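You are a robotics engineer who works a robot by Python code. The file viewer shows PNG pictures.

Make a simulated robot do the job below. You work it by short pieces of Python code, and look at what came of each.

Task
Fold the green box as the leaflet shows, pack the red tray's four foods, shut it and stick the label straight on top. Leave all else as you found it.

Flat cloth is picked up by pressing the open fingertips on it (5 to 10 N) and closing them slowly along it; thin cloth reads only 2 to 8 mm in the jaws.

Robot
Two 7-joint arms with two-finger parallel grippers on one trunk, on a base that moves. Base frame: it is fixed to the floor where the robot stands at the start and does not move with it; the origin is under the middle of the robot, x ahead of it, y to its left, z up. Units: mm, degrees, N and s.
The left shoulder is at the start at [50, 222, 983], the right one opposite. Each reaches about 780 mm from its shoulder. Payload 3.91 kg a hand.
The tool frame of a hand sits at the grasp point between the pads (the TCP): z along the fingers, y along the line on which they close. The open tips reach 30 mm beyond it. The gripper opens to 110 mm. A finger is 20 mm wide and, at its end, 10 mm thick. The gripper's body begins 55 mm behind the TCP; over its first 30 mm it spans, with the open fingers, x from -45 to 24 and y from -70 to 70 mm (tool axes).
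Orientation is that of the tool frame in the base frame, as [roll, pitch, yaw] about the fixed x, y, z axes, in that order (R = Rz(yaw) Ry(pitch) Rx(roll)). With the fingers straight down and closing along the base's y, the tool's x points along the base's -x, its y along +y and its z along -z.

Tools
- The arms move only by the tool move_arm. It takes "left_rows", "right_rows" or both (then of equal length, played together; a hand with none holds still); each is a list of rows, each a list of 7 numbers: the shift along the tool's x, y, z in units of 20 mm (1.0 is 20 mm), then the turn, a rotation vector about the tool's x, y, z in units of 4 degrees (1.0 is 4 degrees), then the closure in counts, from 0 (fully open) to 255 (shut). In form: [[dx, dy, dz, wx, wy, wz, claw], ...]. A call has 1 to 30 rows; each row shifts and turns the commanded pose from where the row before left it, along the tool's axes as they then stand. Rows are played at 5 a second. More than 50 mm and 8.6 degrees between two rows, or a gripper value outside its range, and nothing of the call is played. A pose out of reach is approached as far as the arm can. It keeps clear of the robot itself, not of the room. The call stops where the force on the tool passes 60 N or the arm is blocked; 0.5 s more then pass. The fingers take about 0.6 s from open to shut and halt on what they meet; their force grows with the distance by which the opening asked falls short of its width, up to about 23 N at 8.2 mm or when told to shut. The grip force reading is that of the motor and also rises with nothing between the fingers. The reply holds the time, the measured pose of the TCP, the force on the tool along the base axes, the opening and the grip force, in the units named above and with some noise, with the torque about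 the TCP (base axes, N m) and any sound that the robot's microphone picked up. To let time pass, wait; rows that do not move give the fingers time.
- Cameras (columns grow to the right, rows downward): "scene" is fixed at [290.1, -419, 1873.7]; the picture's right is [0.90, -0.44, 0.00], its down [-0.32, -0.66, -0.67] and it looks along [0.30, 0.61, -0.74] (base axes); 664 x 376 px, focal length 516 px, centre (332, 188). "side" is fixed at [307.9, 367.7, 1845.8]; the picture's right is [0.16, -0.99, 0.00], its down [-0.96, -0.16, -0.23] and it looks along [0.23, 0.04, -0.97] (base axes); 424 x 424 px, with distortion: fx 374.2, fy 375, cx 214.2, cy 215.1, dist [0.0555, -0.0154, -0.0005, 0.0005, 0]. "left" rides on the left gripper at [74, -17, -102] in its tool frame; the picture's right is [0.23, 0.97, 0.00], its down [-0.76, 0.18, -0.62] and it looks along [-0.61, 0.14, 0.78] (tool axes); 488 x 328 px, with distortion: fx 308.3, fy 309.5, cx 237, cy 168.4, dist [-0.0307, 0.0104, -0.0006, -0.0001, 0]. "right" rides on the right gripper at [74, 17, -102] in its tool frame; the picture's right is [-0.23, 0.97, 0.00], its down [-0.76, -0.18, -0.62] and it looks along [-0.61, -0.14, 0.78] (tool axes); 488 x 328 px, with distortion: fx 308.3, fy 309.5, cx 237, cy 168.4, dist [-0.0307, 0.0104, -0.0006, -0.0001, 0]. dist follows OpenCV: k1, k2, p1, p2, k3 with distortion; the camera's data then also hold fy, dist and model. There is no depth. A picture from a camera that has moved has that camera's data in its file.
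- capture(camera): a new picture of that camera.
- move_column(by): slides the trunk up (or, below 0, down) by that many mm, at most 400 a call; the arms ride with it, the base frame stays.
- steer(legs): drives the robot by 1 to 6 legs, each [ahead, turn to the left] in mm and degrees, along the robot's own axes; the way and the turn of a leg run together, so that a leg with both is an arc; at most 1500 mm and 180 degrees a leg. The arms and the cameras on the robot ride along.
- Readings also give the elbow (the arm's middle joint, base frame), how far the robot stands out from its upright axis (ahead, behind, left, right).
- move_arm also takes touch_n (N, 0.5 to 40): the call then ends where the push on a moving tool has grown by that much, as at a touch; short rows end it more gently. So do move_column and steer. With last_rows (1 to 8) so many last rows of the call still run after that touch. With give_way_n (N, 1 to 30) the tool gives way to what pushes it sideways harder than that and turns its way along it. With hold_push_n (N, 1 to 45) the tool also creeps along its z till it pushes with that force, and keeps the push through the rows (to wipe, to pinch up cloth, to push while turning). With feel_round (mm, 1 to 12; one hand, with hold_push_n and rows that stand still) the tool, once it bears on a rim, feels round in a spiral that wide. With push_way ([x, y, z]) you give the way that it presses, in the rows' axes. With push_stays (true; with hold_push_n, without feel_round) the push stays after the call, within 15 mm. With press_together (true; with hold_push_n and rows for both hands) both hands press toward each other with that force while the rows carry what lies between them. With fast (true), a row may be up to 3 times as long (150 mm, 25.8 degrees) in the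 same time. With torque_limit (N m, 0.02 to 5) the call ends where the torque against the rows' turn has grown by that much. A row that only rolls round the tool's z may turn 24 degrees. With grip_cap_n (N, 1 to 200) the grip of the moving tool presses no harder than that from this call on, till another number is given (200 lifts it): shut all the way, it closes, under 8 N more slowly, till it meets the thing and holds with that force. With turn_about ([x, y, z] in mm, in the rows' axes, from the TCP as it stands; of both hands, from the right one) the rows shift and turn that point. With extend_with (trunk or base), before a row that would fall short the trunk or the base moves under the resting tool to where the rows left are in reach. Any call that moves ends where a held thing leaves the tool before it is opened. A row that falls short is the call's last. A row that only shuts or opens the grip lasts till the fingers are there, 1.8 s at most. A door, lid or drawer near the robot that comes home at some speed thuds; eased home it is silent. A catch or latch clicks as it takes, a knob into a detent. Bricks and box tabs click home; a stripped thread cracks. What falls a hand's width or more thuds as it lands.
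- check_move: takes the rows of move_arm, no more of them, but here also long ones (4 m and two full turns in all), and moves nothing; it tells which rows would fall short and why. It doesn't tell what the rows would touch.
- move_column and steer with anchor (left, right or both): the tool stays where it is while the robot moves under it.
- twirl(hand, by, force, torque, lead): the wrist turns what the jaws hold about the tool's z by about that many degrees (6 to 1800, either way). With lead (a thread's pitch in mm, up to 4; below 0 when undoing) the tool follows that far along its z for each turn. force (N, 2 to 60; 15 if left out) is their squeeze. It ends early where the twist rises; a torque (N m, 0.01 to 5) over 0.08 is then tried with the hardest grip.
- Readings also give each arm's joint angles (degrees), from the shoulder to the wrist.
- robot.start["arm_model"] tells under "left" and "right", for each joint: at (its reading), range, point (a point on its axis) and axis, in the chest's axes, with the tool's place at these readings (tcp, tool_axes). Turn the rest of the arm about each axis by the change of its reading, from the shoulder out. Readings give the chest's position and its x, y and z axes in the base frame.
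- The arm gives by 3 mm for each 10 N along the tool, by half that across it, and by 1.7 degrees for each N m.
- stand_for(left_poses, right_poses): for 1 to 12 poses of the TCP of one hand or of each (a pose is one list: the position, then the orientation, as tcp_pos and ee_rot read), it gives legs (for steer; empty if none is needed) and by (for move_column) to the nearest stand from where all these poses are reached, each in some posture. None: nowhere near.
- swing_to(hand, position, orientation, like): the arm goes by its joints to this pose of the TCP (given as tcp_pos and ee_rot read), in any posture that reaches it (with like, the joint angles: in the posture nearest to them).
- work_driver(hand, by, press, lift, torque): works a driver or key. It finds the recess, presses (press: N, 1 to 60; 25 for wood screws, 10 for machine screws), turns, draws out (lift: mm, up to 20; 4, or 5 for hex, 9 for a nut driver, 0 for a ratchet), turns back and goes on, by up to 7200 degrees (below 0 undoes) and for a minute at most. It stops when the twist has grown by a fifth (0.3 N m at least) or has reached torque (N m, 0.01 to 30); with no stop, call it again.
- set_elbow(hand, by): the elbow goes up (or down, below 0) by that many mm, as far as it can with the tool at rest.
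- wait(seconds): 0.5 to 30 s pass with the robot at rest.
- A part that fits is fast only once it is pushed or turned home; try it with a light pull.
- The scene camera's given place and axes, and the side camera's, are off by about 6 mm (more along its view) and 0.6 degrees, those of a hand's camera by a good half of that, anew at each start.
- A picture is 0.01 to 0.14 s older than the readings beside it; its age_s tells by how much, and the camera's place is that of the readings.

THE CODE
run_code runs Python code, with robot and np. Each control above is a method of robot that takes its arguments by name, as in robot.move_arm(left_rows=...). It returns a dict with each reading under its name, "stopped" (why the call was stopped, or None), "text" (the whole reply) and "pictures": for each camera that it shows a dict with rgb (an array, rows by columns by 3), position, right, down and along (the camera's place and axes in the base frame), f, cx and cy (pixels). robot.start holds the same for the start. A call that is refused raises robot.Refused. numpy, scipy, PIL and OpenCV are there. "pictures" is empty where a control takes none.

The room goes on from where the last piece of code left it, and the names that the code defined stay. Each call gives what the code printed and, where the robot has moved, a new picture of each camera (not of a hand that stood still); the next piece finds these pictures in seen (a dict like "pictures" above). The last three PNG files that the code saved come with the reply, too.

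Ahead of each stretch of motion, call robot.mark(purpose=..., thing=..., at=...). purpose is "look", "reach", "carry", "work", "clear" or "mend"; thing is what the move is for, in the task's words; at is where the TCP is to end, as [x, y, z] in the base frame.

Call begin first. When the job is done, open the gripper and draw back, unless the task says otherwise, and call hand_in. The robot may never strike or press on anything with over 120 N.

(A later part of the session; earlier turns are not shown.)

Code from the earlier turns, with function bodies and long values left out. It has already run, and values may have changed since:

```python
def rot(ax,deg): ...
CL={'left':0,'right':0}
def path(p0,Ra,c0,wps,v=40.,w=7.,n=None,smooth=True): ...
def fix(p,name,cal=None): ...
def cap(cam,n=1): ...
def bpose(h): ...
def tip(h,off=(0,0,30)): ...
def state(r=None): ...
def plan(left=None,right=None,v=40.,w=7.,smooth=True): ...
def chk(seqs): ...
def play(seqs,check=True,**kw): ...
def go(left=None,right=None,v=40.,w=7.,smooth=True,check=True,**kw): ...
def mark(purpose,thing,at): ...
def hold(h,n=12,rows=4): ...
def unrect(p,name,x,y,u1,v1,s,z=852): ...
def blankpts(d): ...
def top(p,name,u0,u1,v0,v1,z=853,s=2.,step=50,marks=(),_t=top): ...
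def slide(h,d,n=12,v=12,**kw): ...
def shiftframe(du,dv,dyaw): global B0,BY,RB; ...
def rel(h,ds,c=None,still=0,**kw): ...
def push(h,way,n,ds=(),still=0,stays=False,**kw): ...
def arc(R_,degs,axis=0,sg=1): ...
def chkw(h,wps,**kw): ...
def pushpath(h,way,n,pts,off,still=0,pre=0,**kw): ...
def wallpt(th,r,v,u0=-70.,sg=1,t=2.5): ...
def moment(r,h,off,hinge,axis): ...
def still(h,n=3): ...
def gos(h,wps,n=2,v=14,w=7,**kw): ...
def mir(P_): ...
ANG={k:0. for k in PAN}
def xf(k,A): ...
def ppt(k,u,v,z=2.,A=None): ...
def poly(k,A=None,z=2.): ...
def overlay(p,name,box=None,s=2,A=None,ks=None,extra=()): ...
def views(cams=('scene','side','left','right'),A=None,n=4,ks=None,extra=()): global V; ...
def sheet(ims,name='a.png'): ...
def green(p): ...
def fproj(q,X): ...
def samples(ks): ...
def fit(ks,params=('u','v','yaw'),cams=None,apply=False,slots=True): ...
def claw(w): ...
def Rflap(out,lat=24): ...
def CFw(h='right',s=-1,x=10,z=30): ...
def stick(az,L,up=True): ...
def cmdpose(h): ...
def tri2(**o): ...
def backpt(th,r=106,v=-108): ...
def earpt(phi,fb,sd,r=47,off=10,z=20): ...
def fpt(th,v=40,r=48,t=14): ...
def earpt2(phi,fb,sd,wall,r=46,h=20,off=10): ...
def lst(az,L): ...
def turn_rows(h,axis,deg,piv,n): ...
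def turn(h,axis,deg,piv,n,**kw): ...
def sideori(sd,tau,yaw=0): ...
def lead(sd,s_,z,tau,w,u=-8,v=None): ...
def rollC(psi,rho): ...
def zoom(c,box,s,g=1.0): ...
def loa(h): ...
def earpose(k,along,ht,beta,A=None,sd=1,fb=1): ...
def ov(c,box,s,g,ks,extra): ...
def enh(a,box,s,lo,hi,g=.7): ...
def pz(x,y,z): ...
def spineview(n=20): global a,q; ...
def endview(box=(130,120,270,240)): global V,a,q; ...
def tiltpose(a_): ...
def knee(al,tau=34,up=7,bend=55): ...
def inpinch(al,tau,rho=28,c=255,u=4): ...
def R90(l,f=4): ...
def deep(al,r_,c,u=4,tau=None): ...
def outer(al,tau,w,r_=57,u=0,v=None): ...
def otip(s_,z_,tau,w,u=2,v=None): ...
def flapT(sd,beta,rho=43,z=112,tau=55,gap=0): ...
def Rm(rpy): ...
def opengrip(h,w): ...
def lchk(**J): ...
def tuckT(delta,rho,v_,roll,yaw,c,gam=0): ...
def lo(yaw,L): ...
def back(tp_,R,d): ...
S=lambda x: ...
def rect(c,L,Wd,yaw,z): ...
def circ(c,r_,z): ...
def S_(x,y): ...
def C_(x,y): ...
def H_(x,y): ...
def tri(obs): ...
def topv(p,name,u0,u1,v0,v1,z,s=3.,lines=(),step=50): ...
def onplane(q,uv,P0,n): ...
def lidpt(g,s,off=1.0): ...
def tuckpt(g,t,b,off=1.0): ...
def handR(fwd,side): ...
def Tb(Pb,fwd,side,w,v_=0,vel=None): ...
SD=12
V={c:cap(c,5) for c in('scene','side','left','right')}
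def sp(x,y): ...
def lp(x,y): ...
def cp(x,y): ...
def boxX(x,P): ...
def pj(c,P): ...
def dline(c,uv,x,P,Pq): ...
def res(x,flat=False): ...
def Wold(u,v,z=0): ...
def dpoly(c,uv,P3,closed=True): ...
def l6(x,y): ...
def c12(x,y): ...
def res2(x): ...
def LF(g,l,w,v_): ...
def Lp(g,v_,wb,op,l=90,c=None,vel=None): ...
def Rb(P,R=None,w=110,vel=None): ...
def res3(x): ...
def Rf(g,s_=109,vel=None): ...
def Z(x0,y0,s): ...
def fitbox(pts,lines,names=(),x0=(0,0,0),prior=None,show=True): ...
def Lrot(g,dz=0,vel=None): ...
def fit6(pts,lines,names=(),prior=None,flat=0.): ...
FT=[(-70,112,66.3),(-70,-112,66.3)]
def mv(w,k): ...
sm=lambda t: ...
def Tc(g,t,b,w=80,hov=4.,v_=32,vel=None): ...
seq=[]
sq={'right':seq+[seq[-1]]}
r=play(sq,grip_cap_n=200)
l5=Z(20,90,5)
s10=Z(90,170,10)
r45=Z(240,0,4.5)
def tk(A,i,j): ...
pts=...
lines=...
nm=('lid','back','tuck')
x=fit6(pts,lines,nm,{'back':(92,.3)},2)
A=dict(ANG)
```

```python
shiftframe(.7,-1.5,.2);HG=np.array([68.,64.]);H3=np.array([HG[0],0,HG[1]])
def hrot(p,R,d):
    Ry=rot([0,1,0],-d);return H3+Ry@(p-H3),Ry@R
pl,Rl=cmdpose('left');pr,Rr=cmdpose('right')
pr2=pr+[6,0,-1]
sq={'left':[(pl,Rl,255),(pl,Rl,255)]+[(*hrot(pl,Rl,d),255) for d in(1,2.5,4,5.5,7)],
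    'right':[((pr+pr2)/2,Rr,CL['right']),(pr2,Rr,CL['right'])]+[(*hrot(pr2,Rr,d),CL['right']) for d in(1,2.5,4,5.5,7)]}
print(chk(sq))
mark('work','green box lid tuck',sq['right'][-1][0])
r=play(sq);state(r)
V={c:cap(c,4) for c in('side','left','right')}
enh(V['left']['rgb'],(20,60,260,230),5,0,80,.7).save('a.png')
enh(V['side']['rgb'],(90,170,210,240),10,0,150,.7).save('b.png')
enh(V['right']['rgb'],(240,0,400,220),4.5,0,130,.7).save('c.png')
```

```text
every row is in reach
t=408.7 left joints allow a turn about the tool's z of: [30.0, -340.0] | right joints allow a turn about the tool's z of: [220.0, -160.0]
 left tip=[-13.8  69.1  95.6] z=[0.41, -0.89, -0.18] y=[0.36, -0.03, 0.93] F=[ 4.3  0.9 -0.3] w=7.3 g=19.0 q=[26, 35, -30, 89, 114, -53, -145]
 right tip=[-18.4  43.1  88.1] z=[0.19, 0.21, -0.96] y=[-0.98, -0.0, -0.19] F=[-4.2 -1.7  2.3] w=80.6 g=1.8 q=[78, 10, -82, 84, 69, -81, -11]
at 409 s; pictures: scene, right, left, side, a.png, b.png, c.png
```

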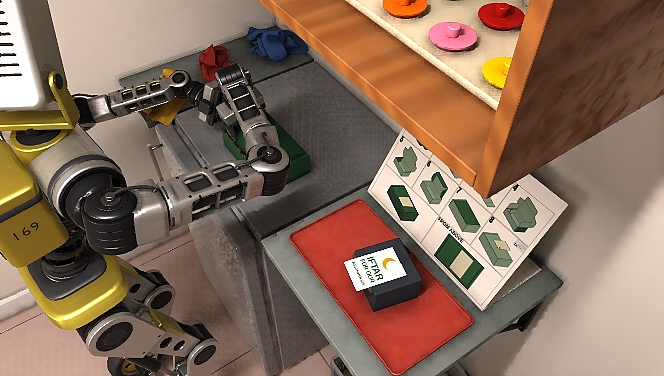

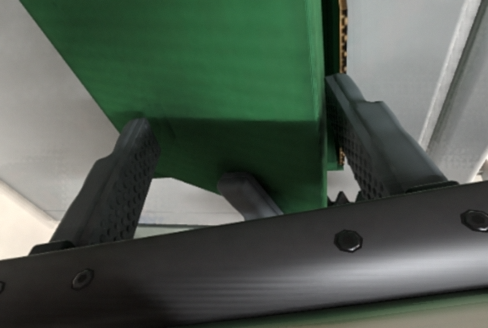

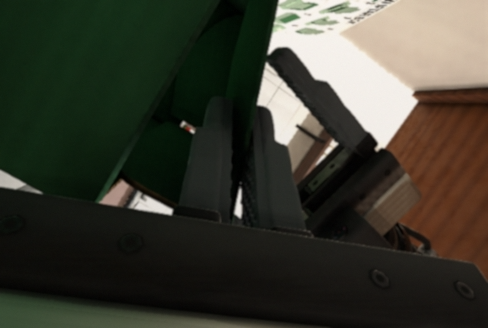

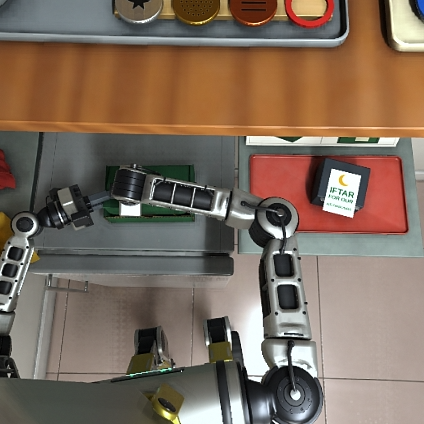

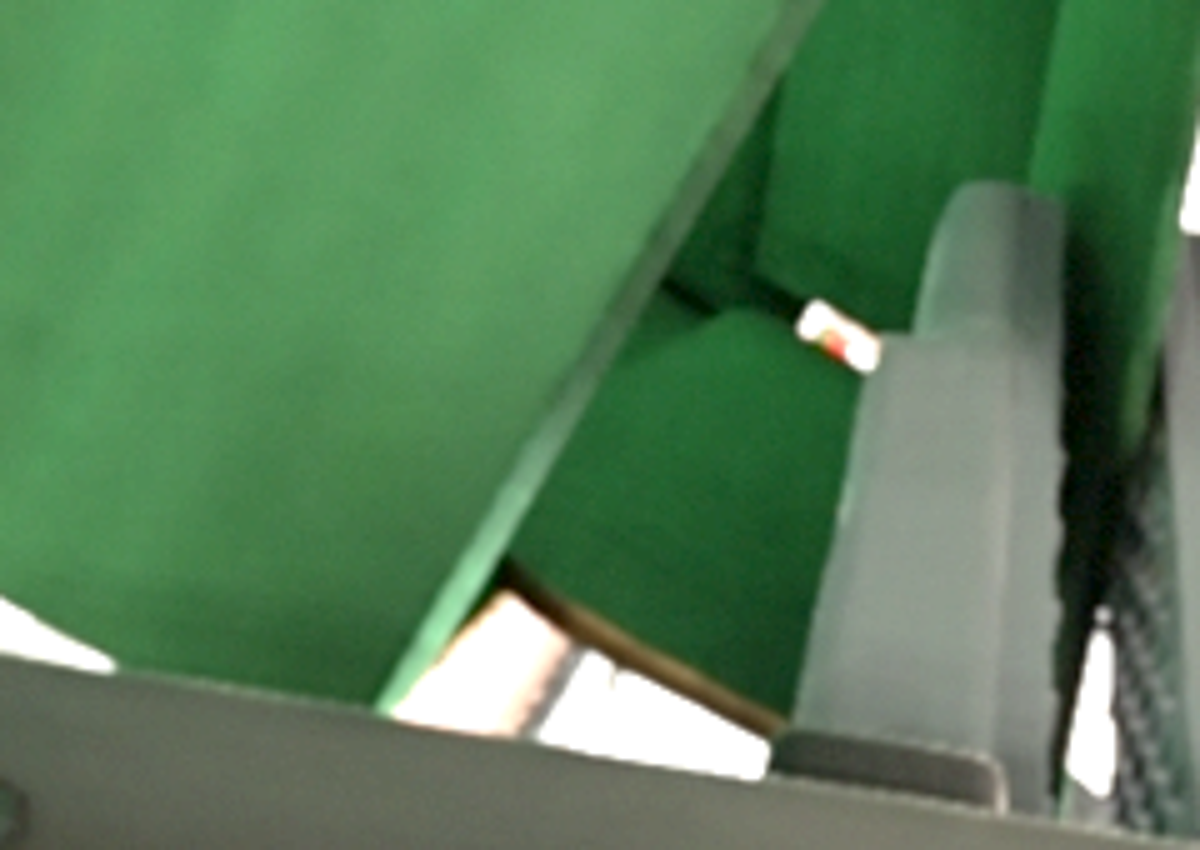

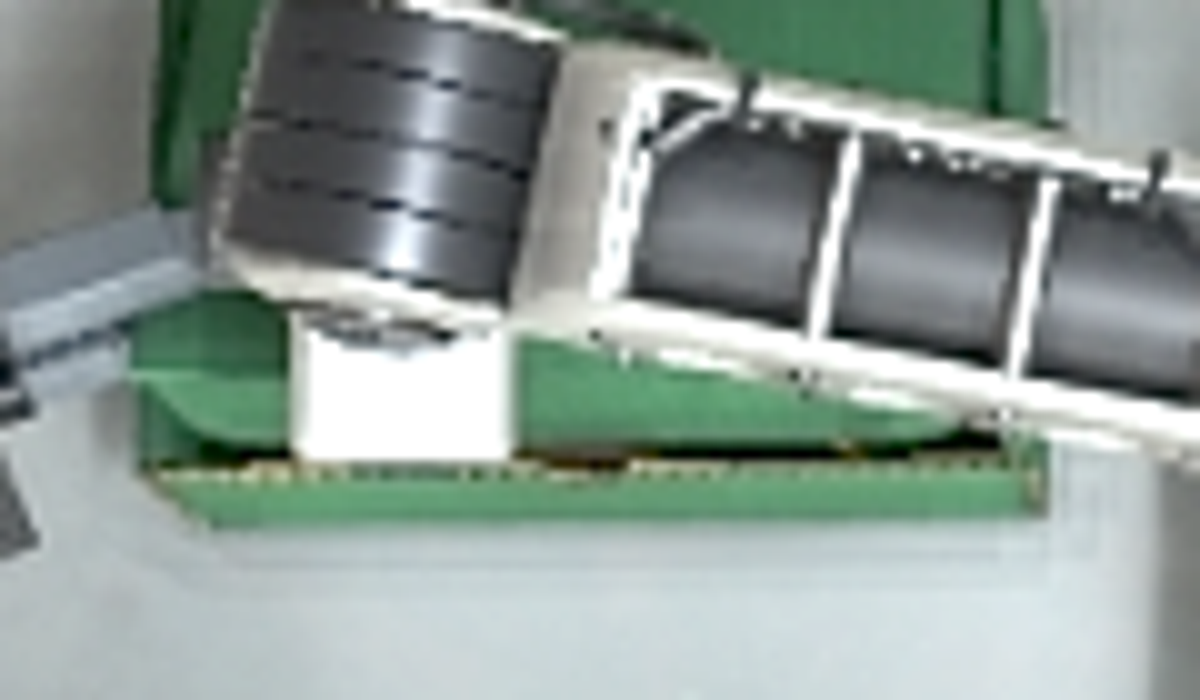

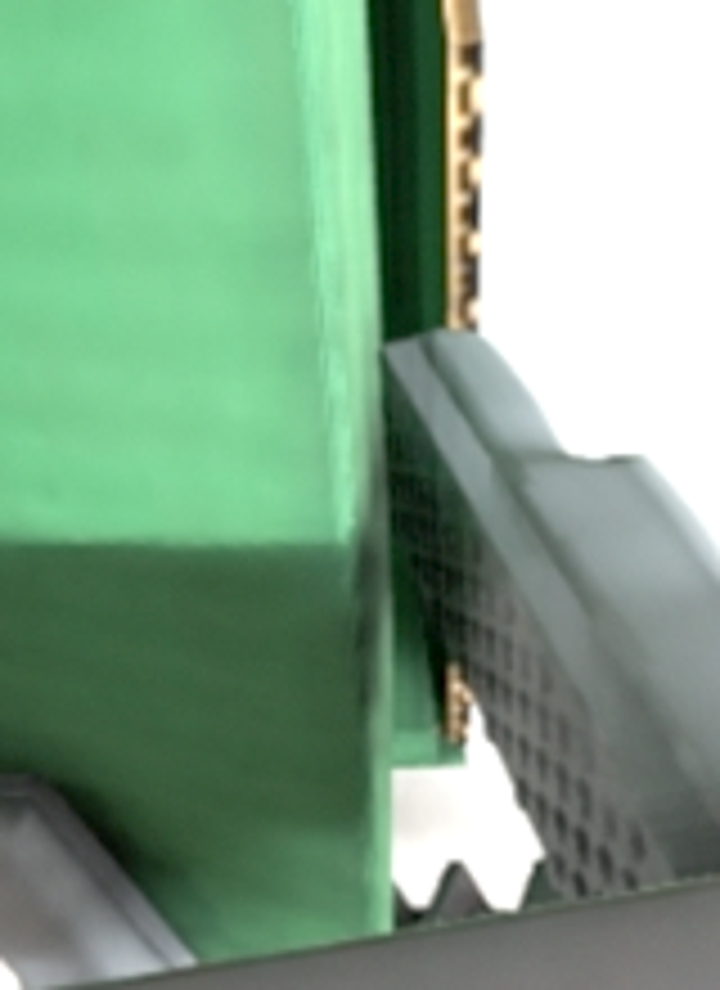

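```python
pl,Rl=cmdpose('left');pr,Rr=cmdpose('right')
pl=bpose('left')[0]+[-1.0,0,0]
Pb=lidpt(72.2,92,1.3)
w_end=Tb(Pb,5,SD,80,20)
rs=[(pr+[0,0,-1],Rr,CL['right']),(pr+[-3,0,-1],Rr,CL['right'])]
rs+=path(rs[-1][0],Rr,CL['right'],[Tb(Pb+[14,5],7,SD,80,24),w_end],12,7,n=4)
ls=[(*hrot(pl,Rl,d),255) for d in(1.8,3.4)];ls+=[ls[-1]]*(len(rs)-2)
sq={'left':ls,'right':rs};print(chk(sq),Pb)
mark('work','green box lid',rs[-1][0])
r=play(sq);state(r)
V={c:cap(c,4) for c in('side','left','right')}
enh(V['left']['rgb'],(60,0,360,230),4,0,80,.7).save('a.png')
enh(V['side']['rgb'],(90,160,210,240),10,0,150,.7).save('b.png')
enh(V['right']['rgb'],(0,0,420,240),3,0,130,.7).save('c.png')
```

```text
every row is in reach [-19.2  93.4]
t=410.4 left joints allow a turn about the tool's z of: [20.0, -350.0] | right joints allow a turn about the tool's z of: [200.0, -160.0]
 left tip=[-16.8  69.2  91.5] z=[0.42, -0.9, -0.16] y=[0.31, -0.03, 0.95] F=[-0.2 -0.6  1.7] w=7.3 g=19.0 q=[24, 34, -28, 88, 114, -53, -150]
 right tip=[-57.6  28.5  96. ] z=[0.1, 0.21, -0.97] y=[-0.99, 0.0, -0.1] F=[2.3 0.3 1.5] w=80.2 g=1.3 q=[77, 14, -80, 92, 73, -85, -6]
at 410 s; pictures: scene, right, left, side, a.png, b.png, c.png
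```

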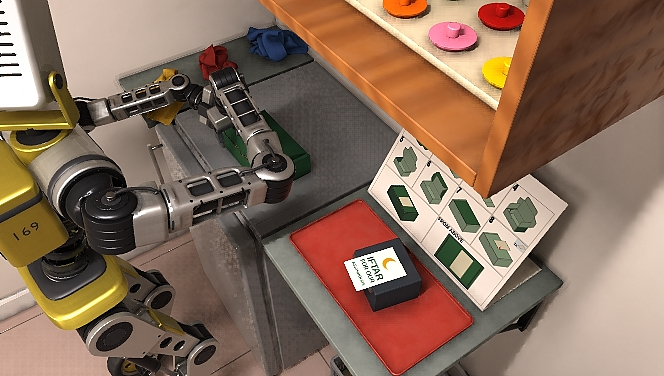

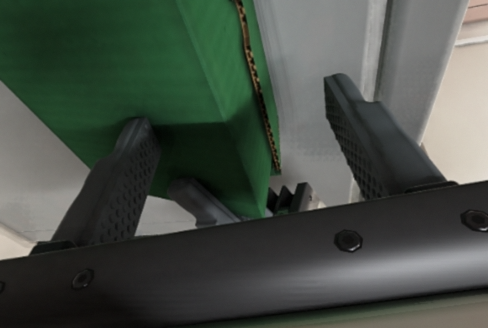

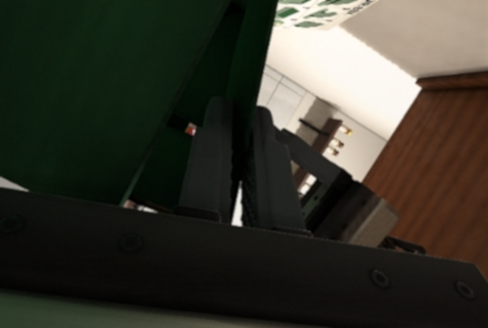

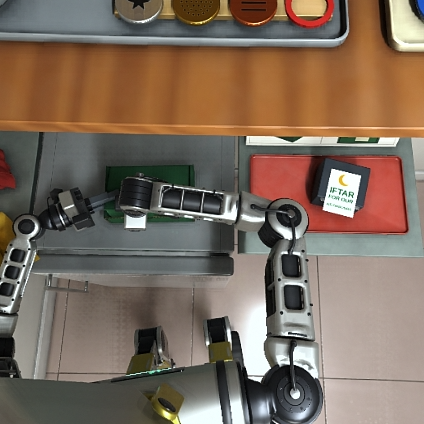

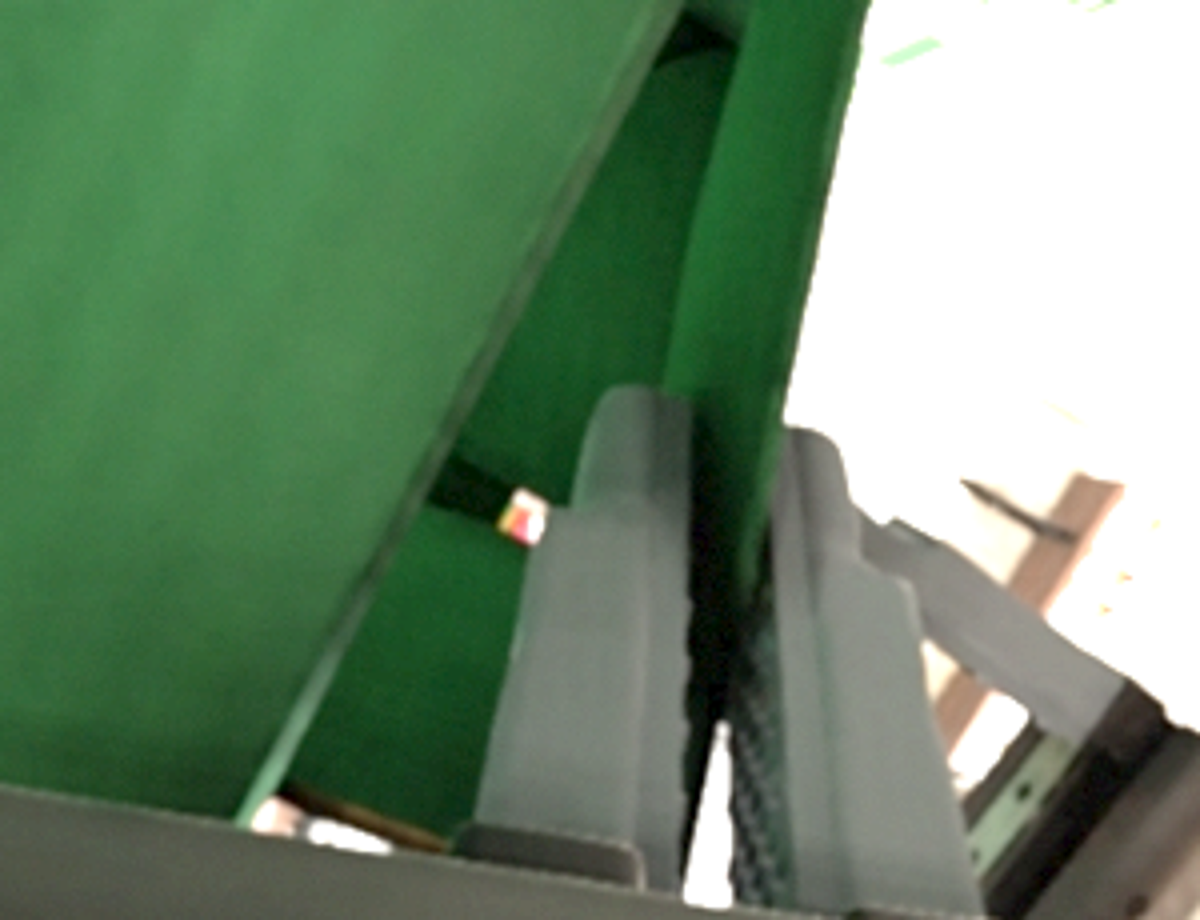

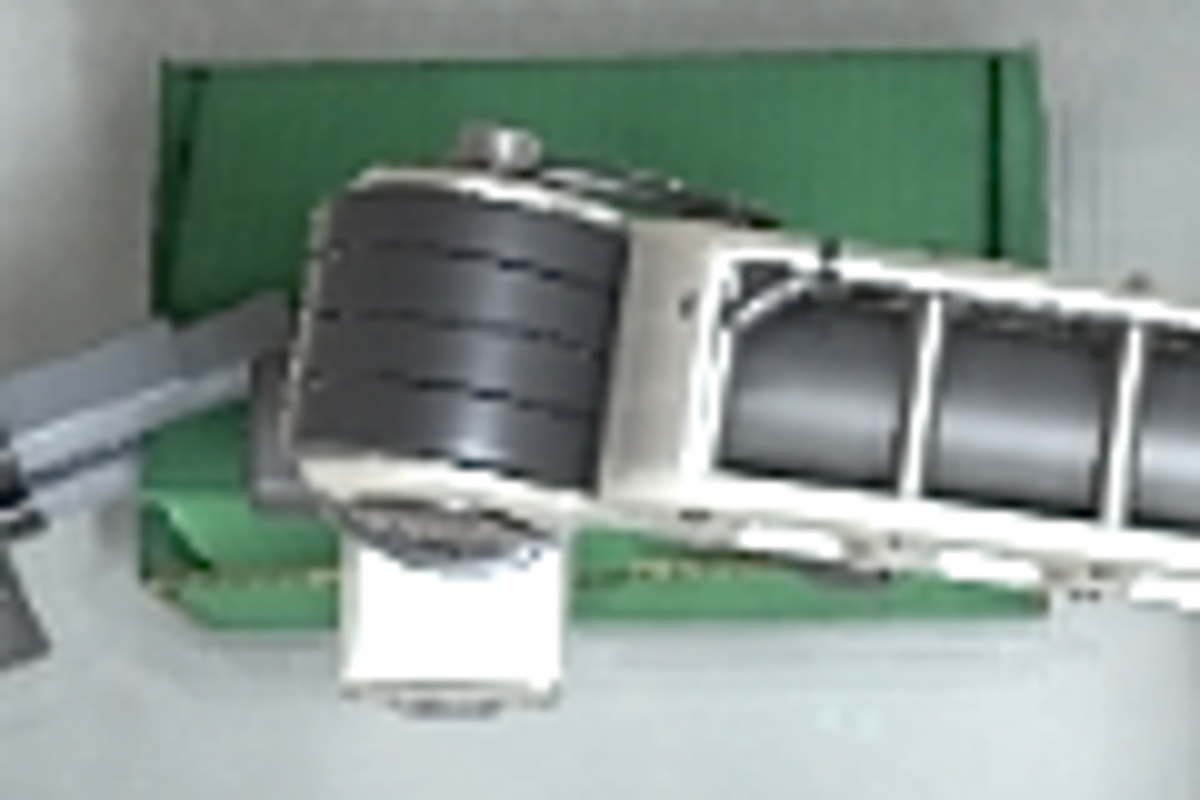

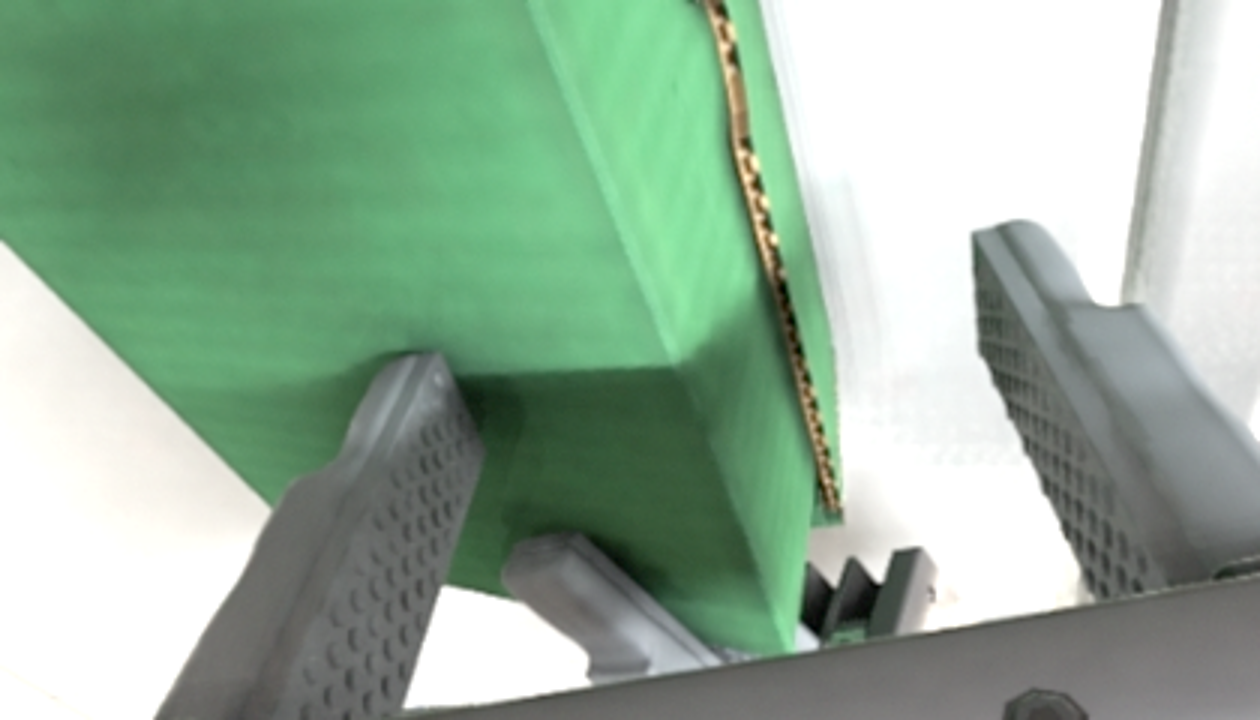

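```python
p,R=bpose('left')
mark('clear','green box lid',p-R[:,2]*75)
r=opengrip('left',14)
r=rel('left',[-R[:,2]*d for d in(7,10,10,10,10,13,15)],still=0);state(r)
V={c:cap(c,4) for c in('side','left','right')}
enh(V['left']['rgb'],(60,0,360,230),4,0,80,.7).save('a.png')
enh(V['side']['rgb'],(80,160,210,240),10,0,150,.7).save('b.png')
enh(V['right']['rgb'],(0,0,420,240),3,0,130,.7).save('c.png')
```

```text
t=412.8 left joints allow a turn about the tool's z of: [20.0, -350.0]
 left tip=[-47.4 136.3 102.8] z=[0.41, -0.9, -0.16] y=[0.3, -0.03, 0.95] F=[ 0.   0.7 -0.2] w=14.2 g=0.1 q=[19, 41, -20, 90, 121, -61, -153]
 right tip=[-59.4  26.2  95.1] z=[0.1, 0.21, -0.97] y=[-0.99, 0.0, -0.1] F=[-0.1  0.1  2.9] w=80.0 g=0.0 q=[77, 14, -80, 92, 73, -85, -6]
at 413 s; pictures: scene, left, side, a.png, b.png, c.png
```

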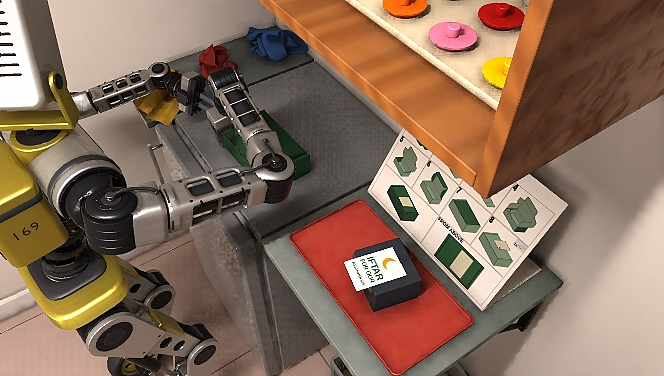

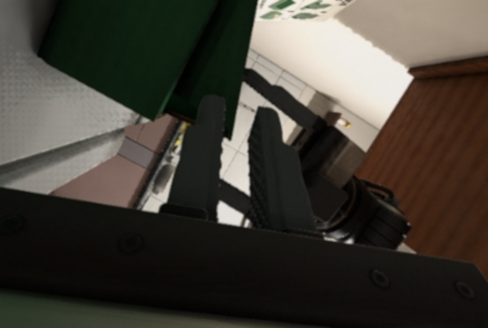

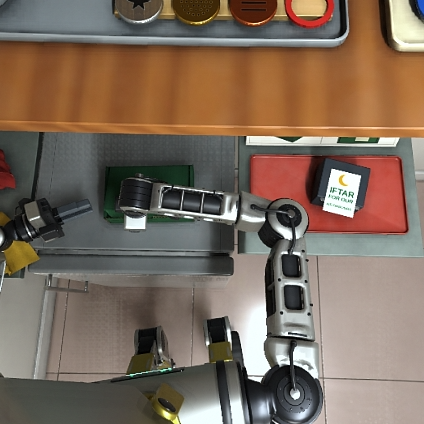

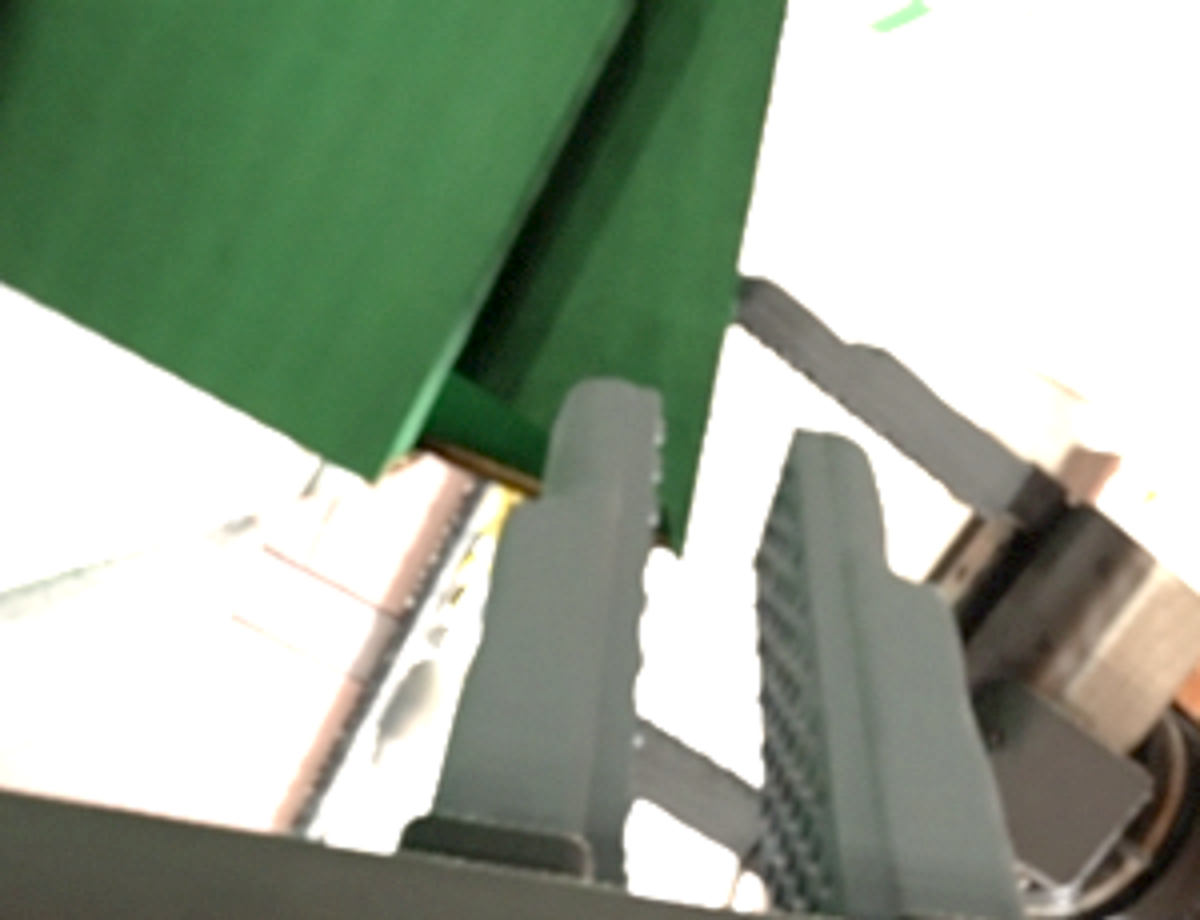

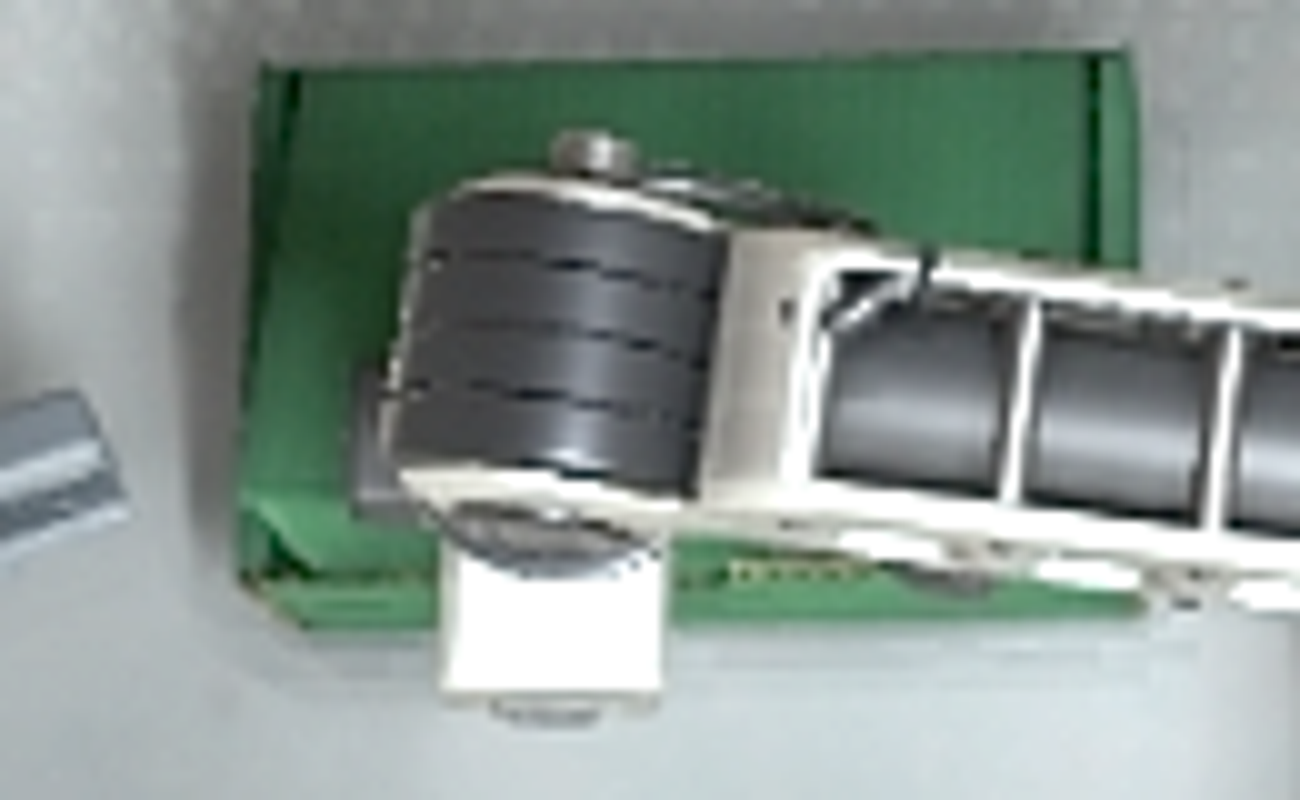

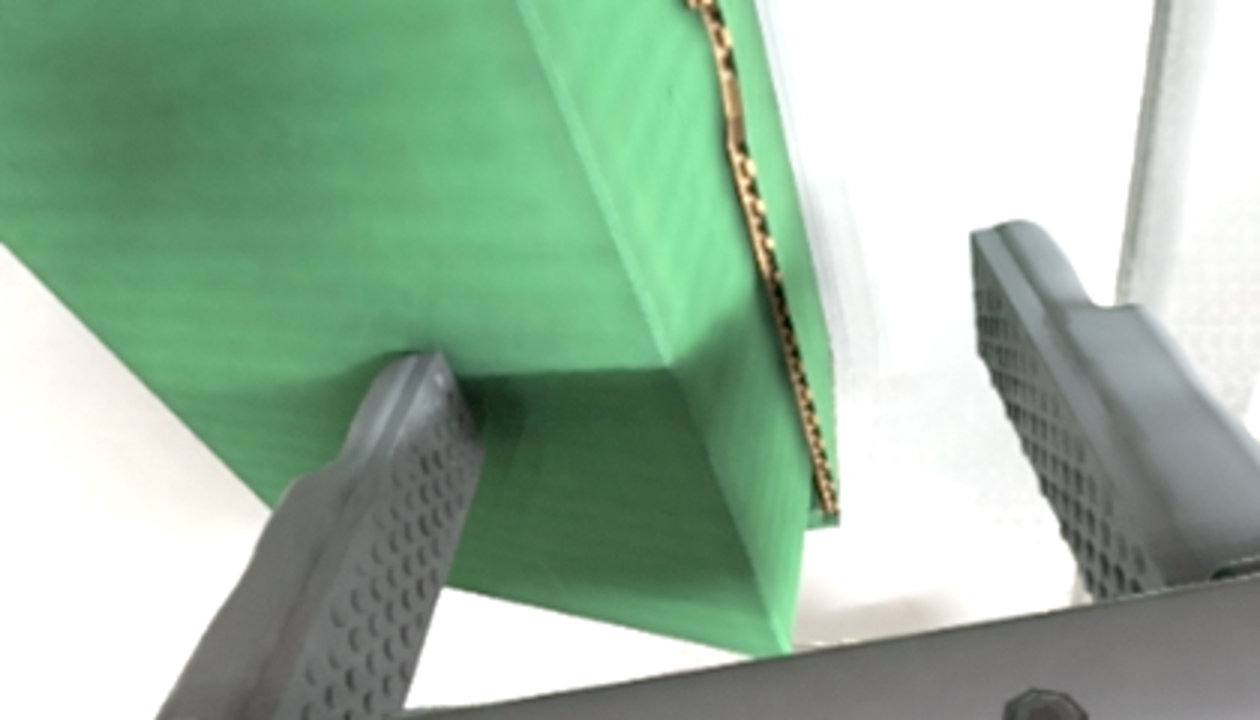

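```python
pr,Rr=bpose('right');pr=pr.copy();Rr=Rr.copy()
Pb0=tip('right')-Rr[:,1]*40;d0=np.hypot(Pb0[0]-HG[0],Pb0[2]-2-HG[1]);print(Pb0,d0)
seq=[]
for g in(75,78,81,84,86.5,88.5,90,91,92):
    P=lidpt(g,d0,1.3);seq.append((pr+[P[0]-Pb0[0],0,P[1]+2-Pb0[2]-1.5],Rr,CL['right']))
print([s_[0].round(1) for s_ in seq][-1]+Rr[:,2]*30)
mark('work','green box lid',seq[-1][0])
r=play({'right':seq},touch_n=11);state(r)
V={c:cap(c,4) for c in('side','left','right')}
enh(V['left']['rgb'],(20,0,360,230),3.5,0,80,.7).save('a.png')
enh(V['side']['rgb'],(80,160,210,240),10,0,150,.7).save('b.png')
enh(V['right']['rgb'],(0,0,420,240),3,0,130,.7).save('c.png')
```

```text
[-19.6  26.2  99.2] 93.68604891862569
[-65.5  26.2  58.4]
t=414.9 right joints allow a turn about the tool's z of: [210.0, -170.0]
 left tip=[-47.9 136.3 103.1] z=[0.41, -0.9, -0.16] y=[0.3, -0.03, 0.95] F=[-0.3 -0.1 -0.2] w=14.2 g=0.2 q=[19, 42, -19, 90, 121, -61, -153]
 right tip=[-66.4  28.4  60.8] z=[0.11, 0.21, -0.97] y=[-0.99, 0.0, -0.11] F=[-0.5 -1.2  6.2] w=80.0 g=0.2 q=[74, 14, -82, 93, 70, -82, -5]
at 415 s; pictures: scene, right, side, a.png, b.png, c.png
```

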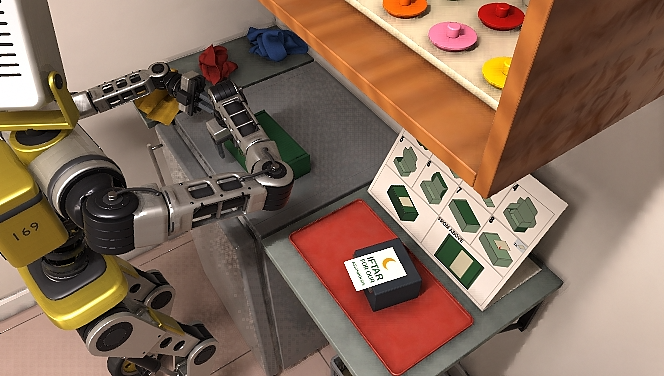

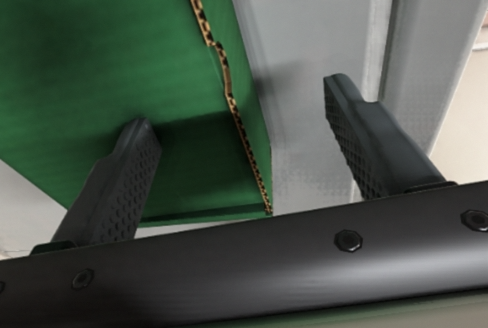

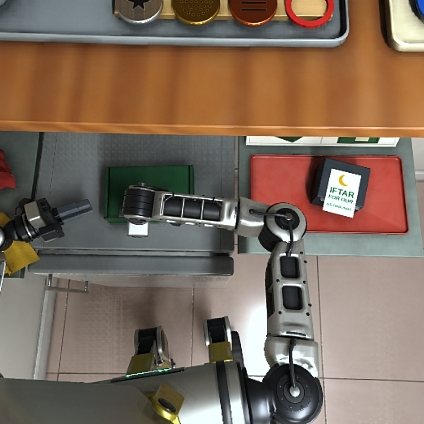

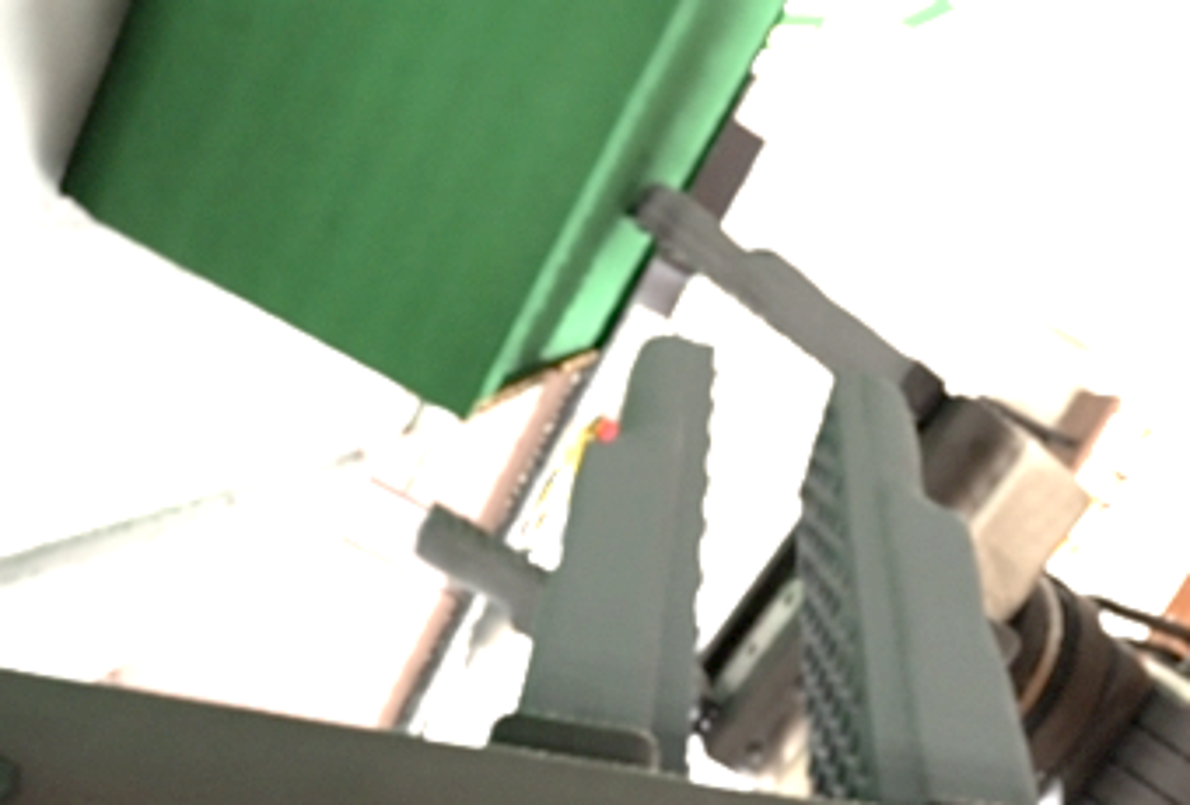

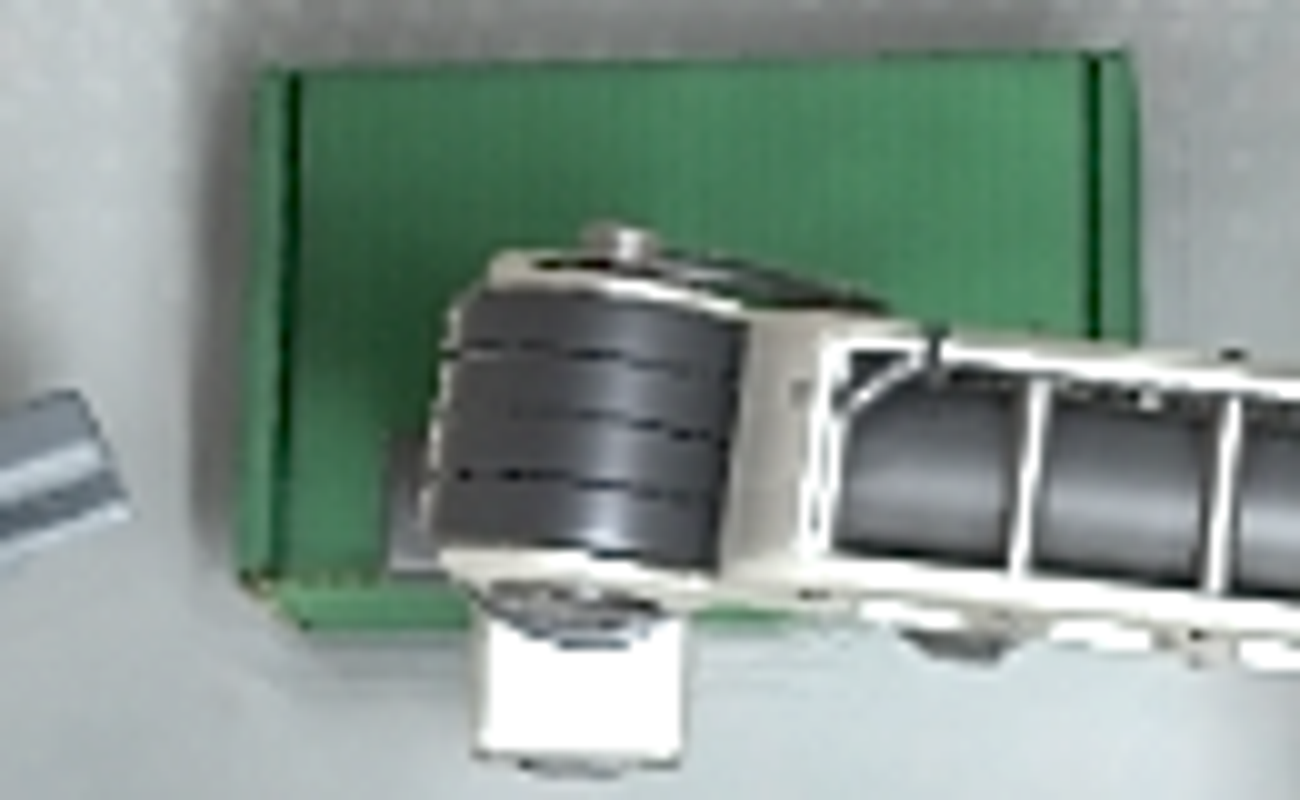

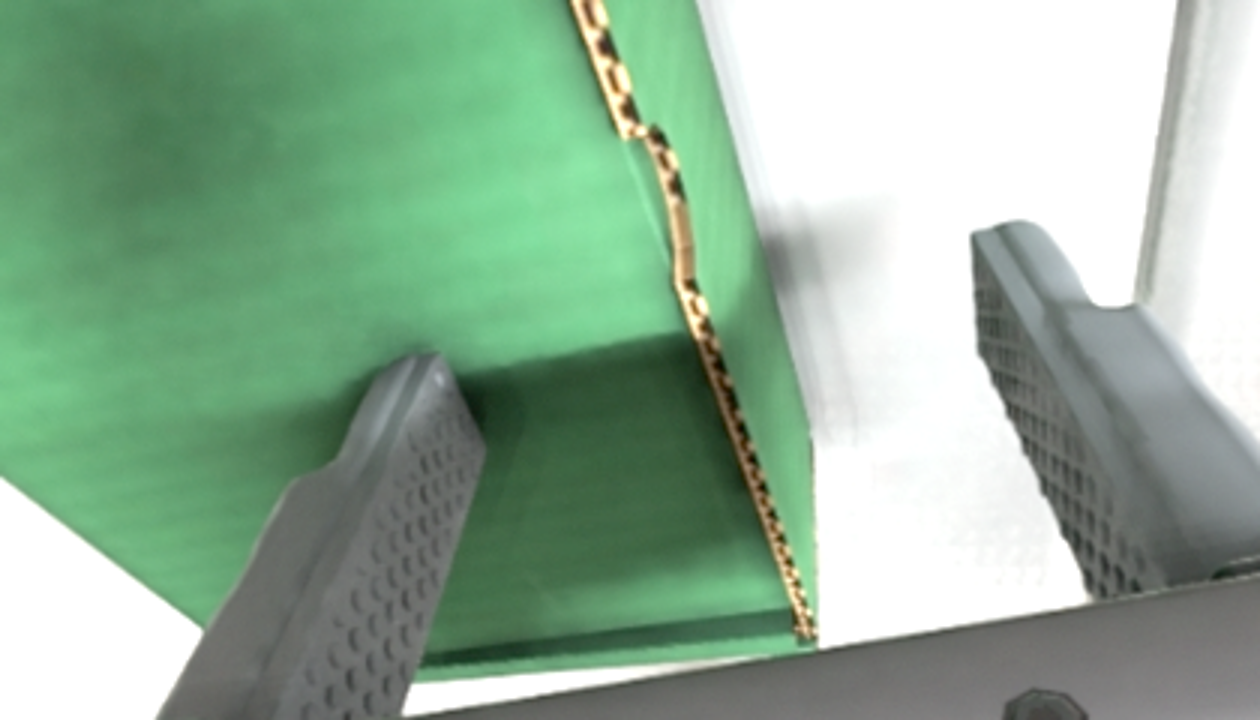

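```python
mark('clear','green box lid',(-66,10,135))
r=rel('right',[(0,0,4),(0,-2,12),(0,-8,25)],still=3);state(r)
V={c:cap(c,4) for c in('side','left','right','scene')}
enh(V['left']['rgb'],(20,0,360,230),3.5,0,80,.7).save('a.png')
enh(V['right']['rgb'],(0,0,420,240),3,0,130,.7).save('c.png')
```

```text
t=416.2 right joints allow a turn about the tool's z of: [190.0, -170.0]
 left tip=[-47.6 136.3 102.8] z=[0.41, -0.9, -0.16] y=[0.3, -0.03, 0.95] F=[-0.3  0.  -0.8] w=14.2 g=0.1 q=[18, 41, -20, 90, 121, -61, -154]
 right tip=[-65.6  18.1  99.7] z=[0.1, 0.21, -0.97] y=[-1.0, 0.0, -0.1] F=[ 0.5  0.8 -0.3] w=79.7 g=0.0 q=[78, 16, -80, 95, 74, -85, -5]
at 416 s; pictures: scene, right, side, a.png, c.png
```

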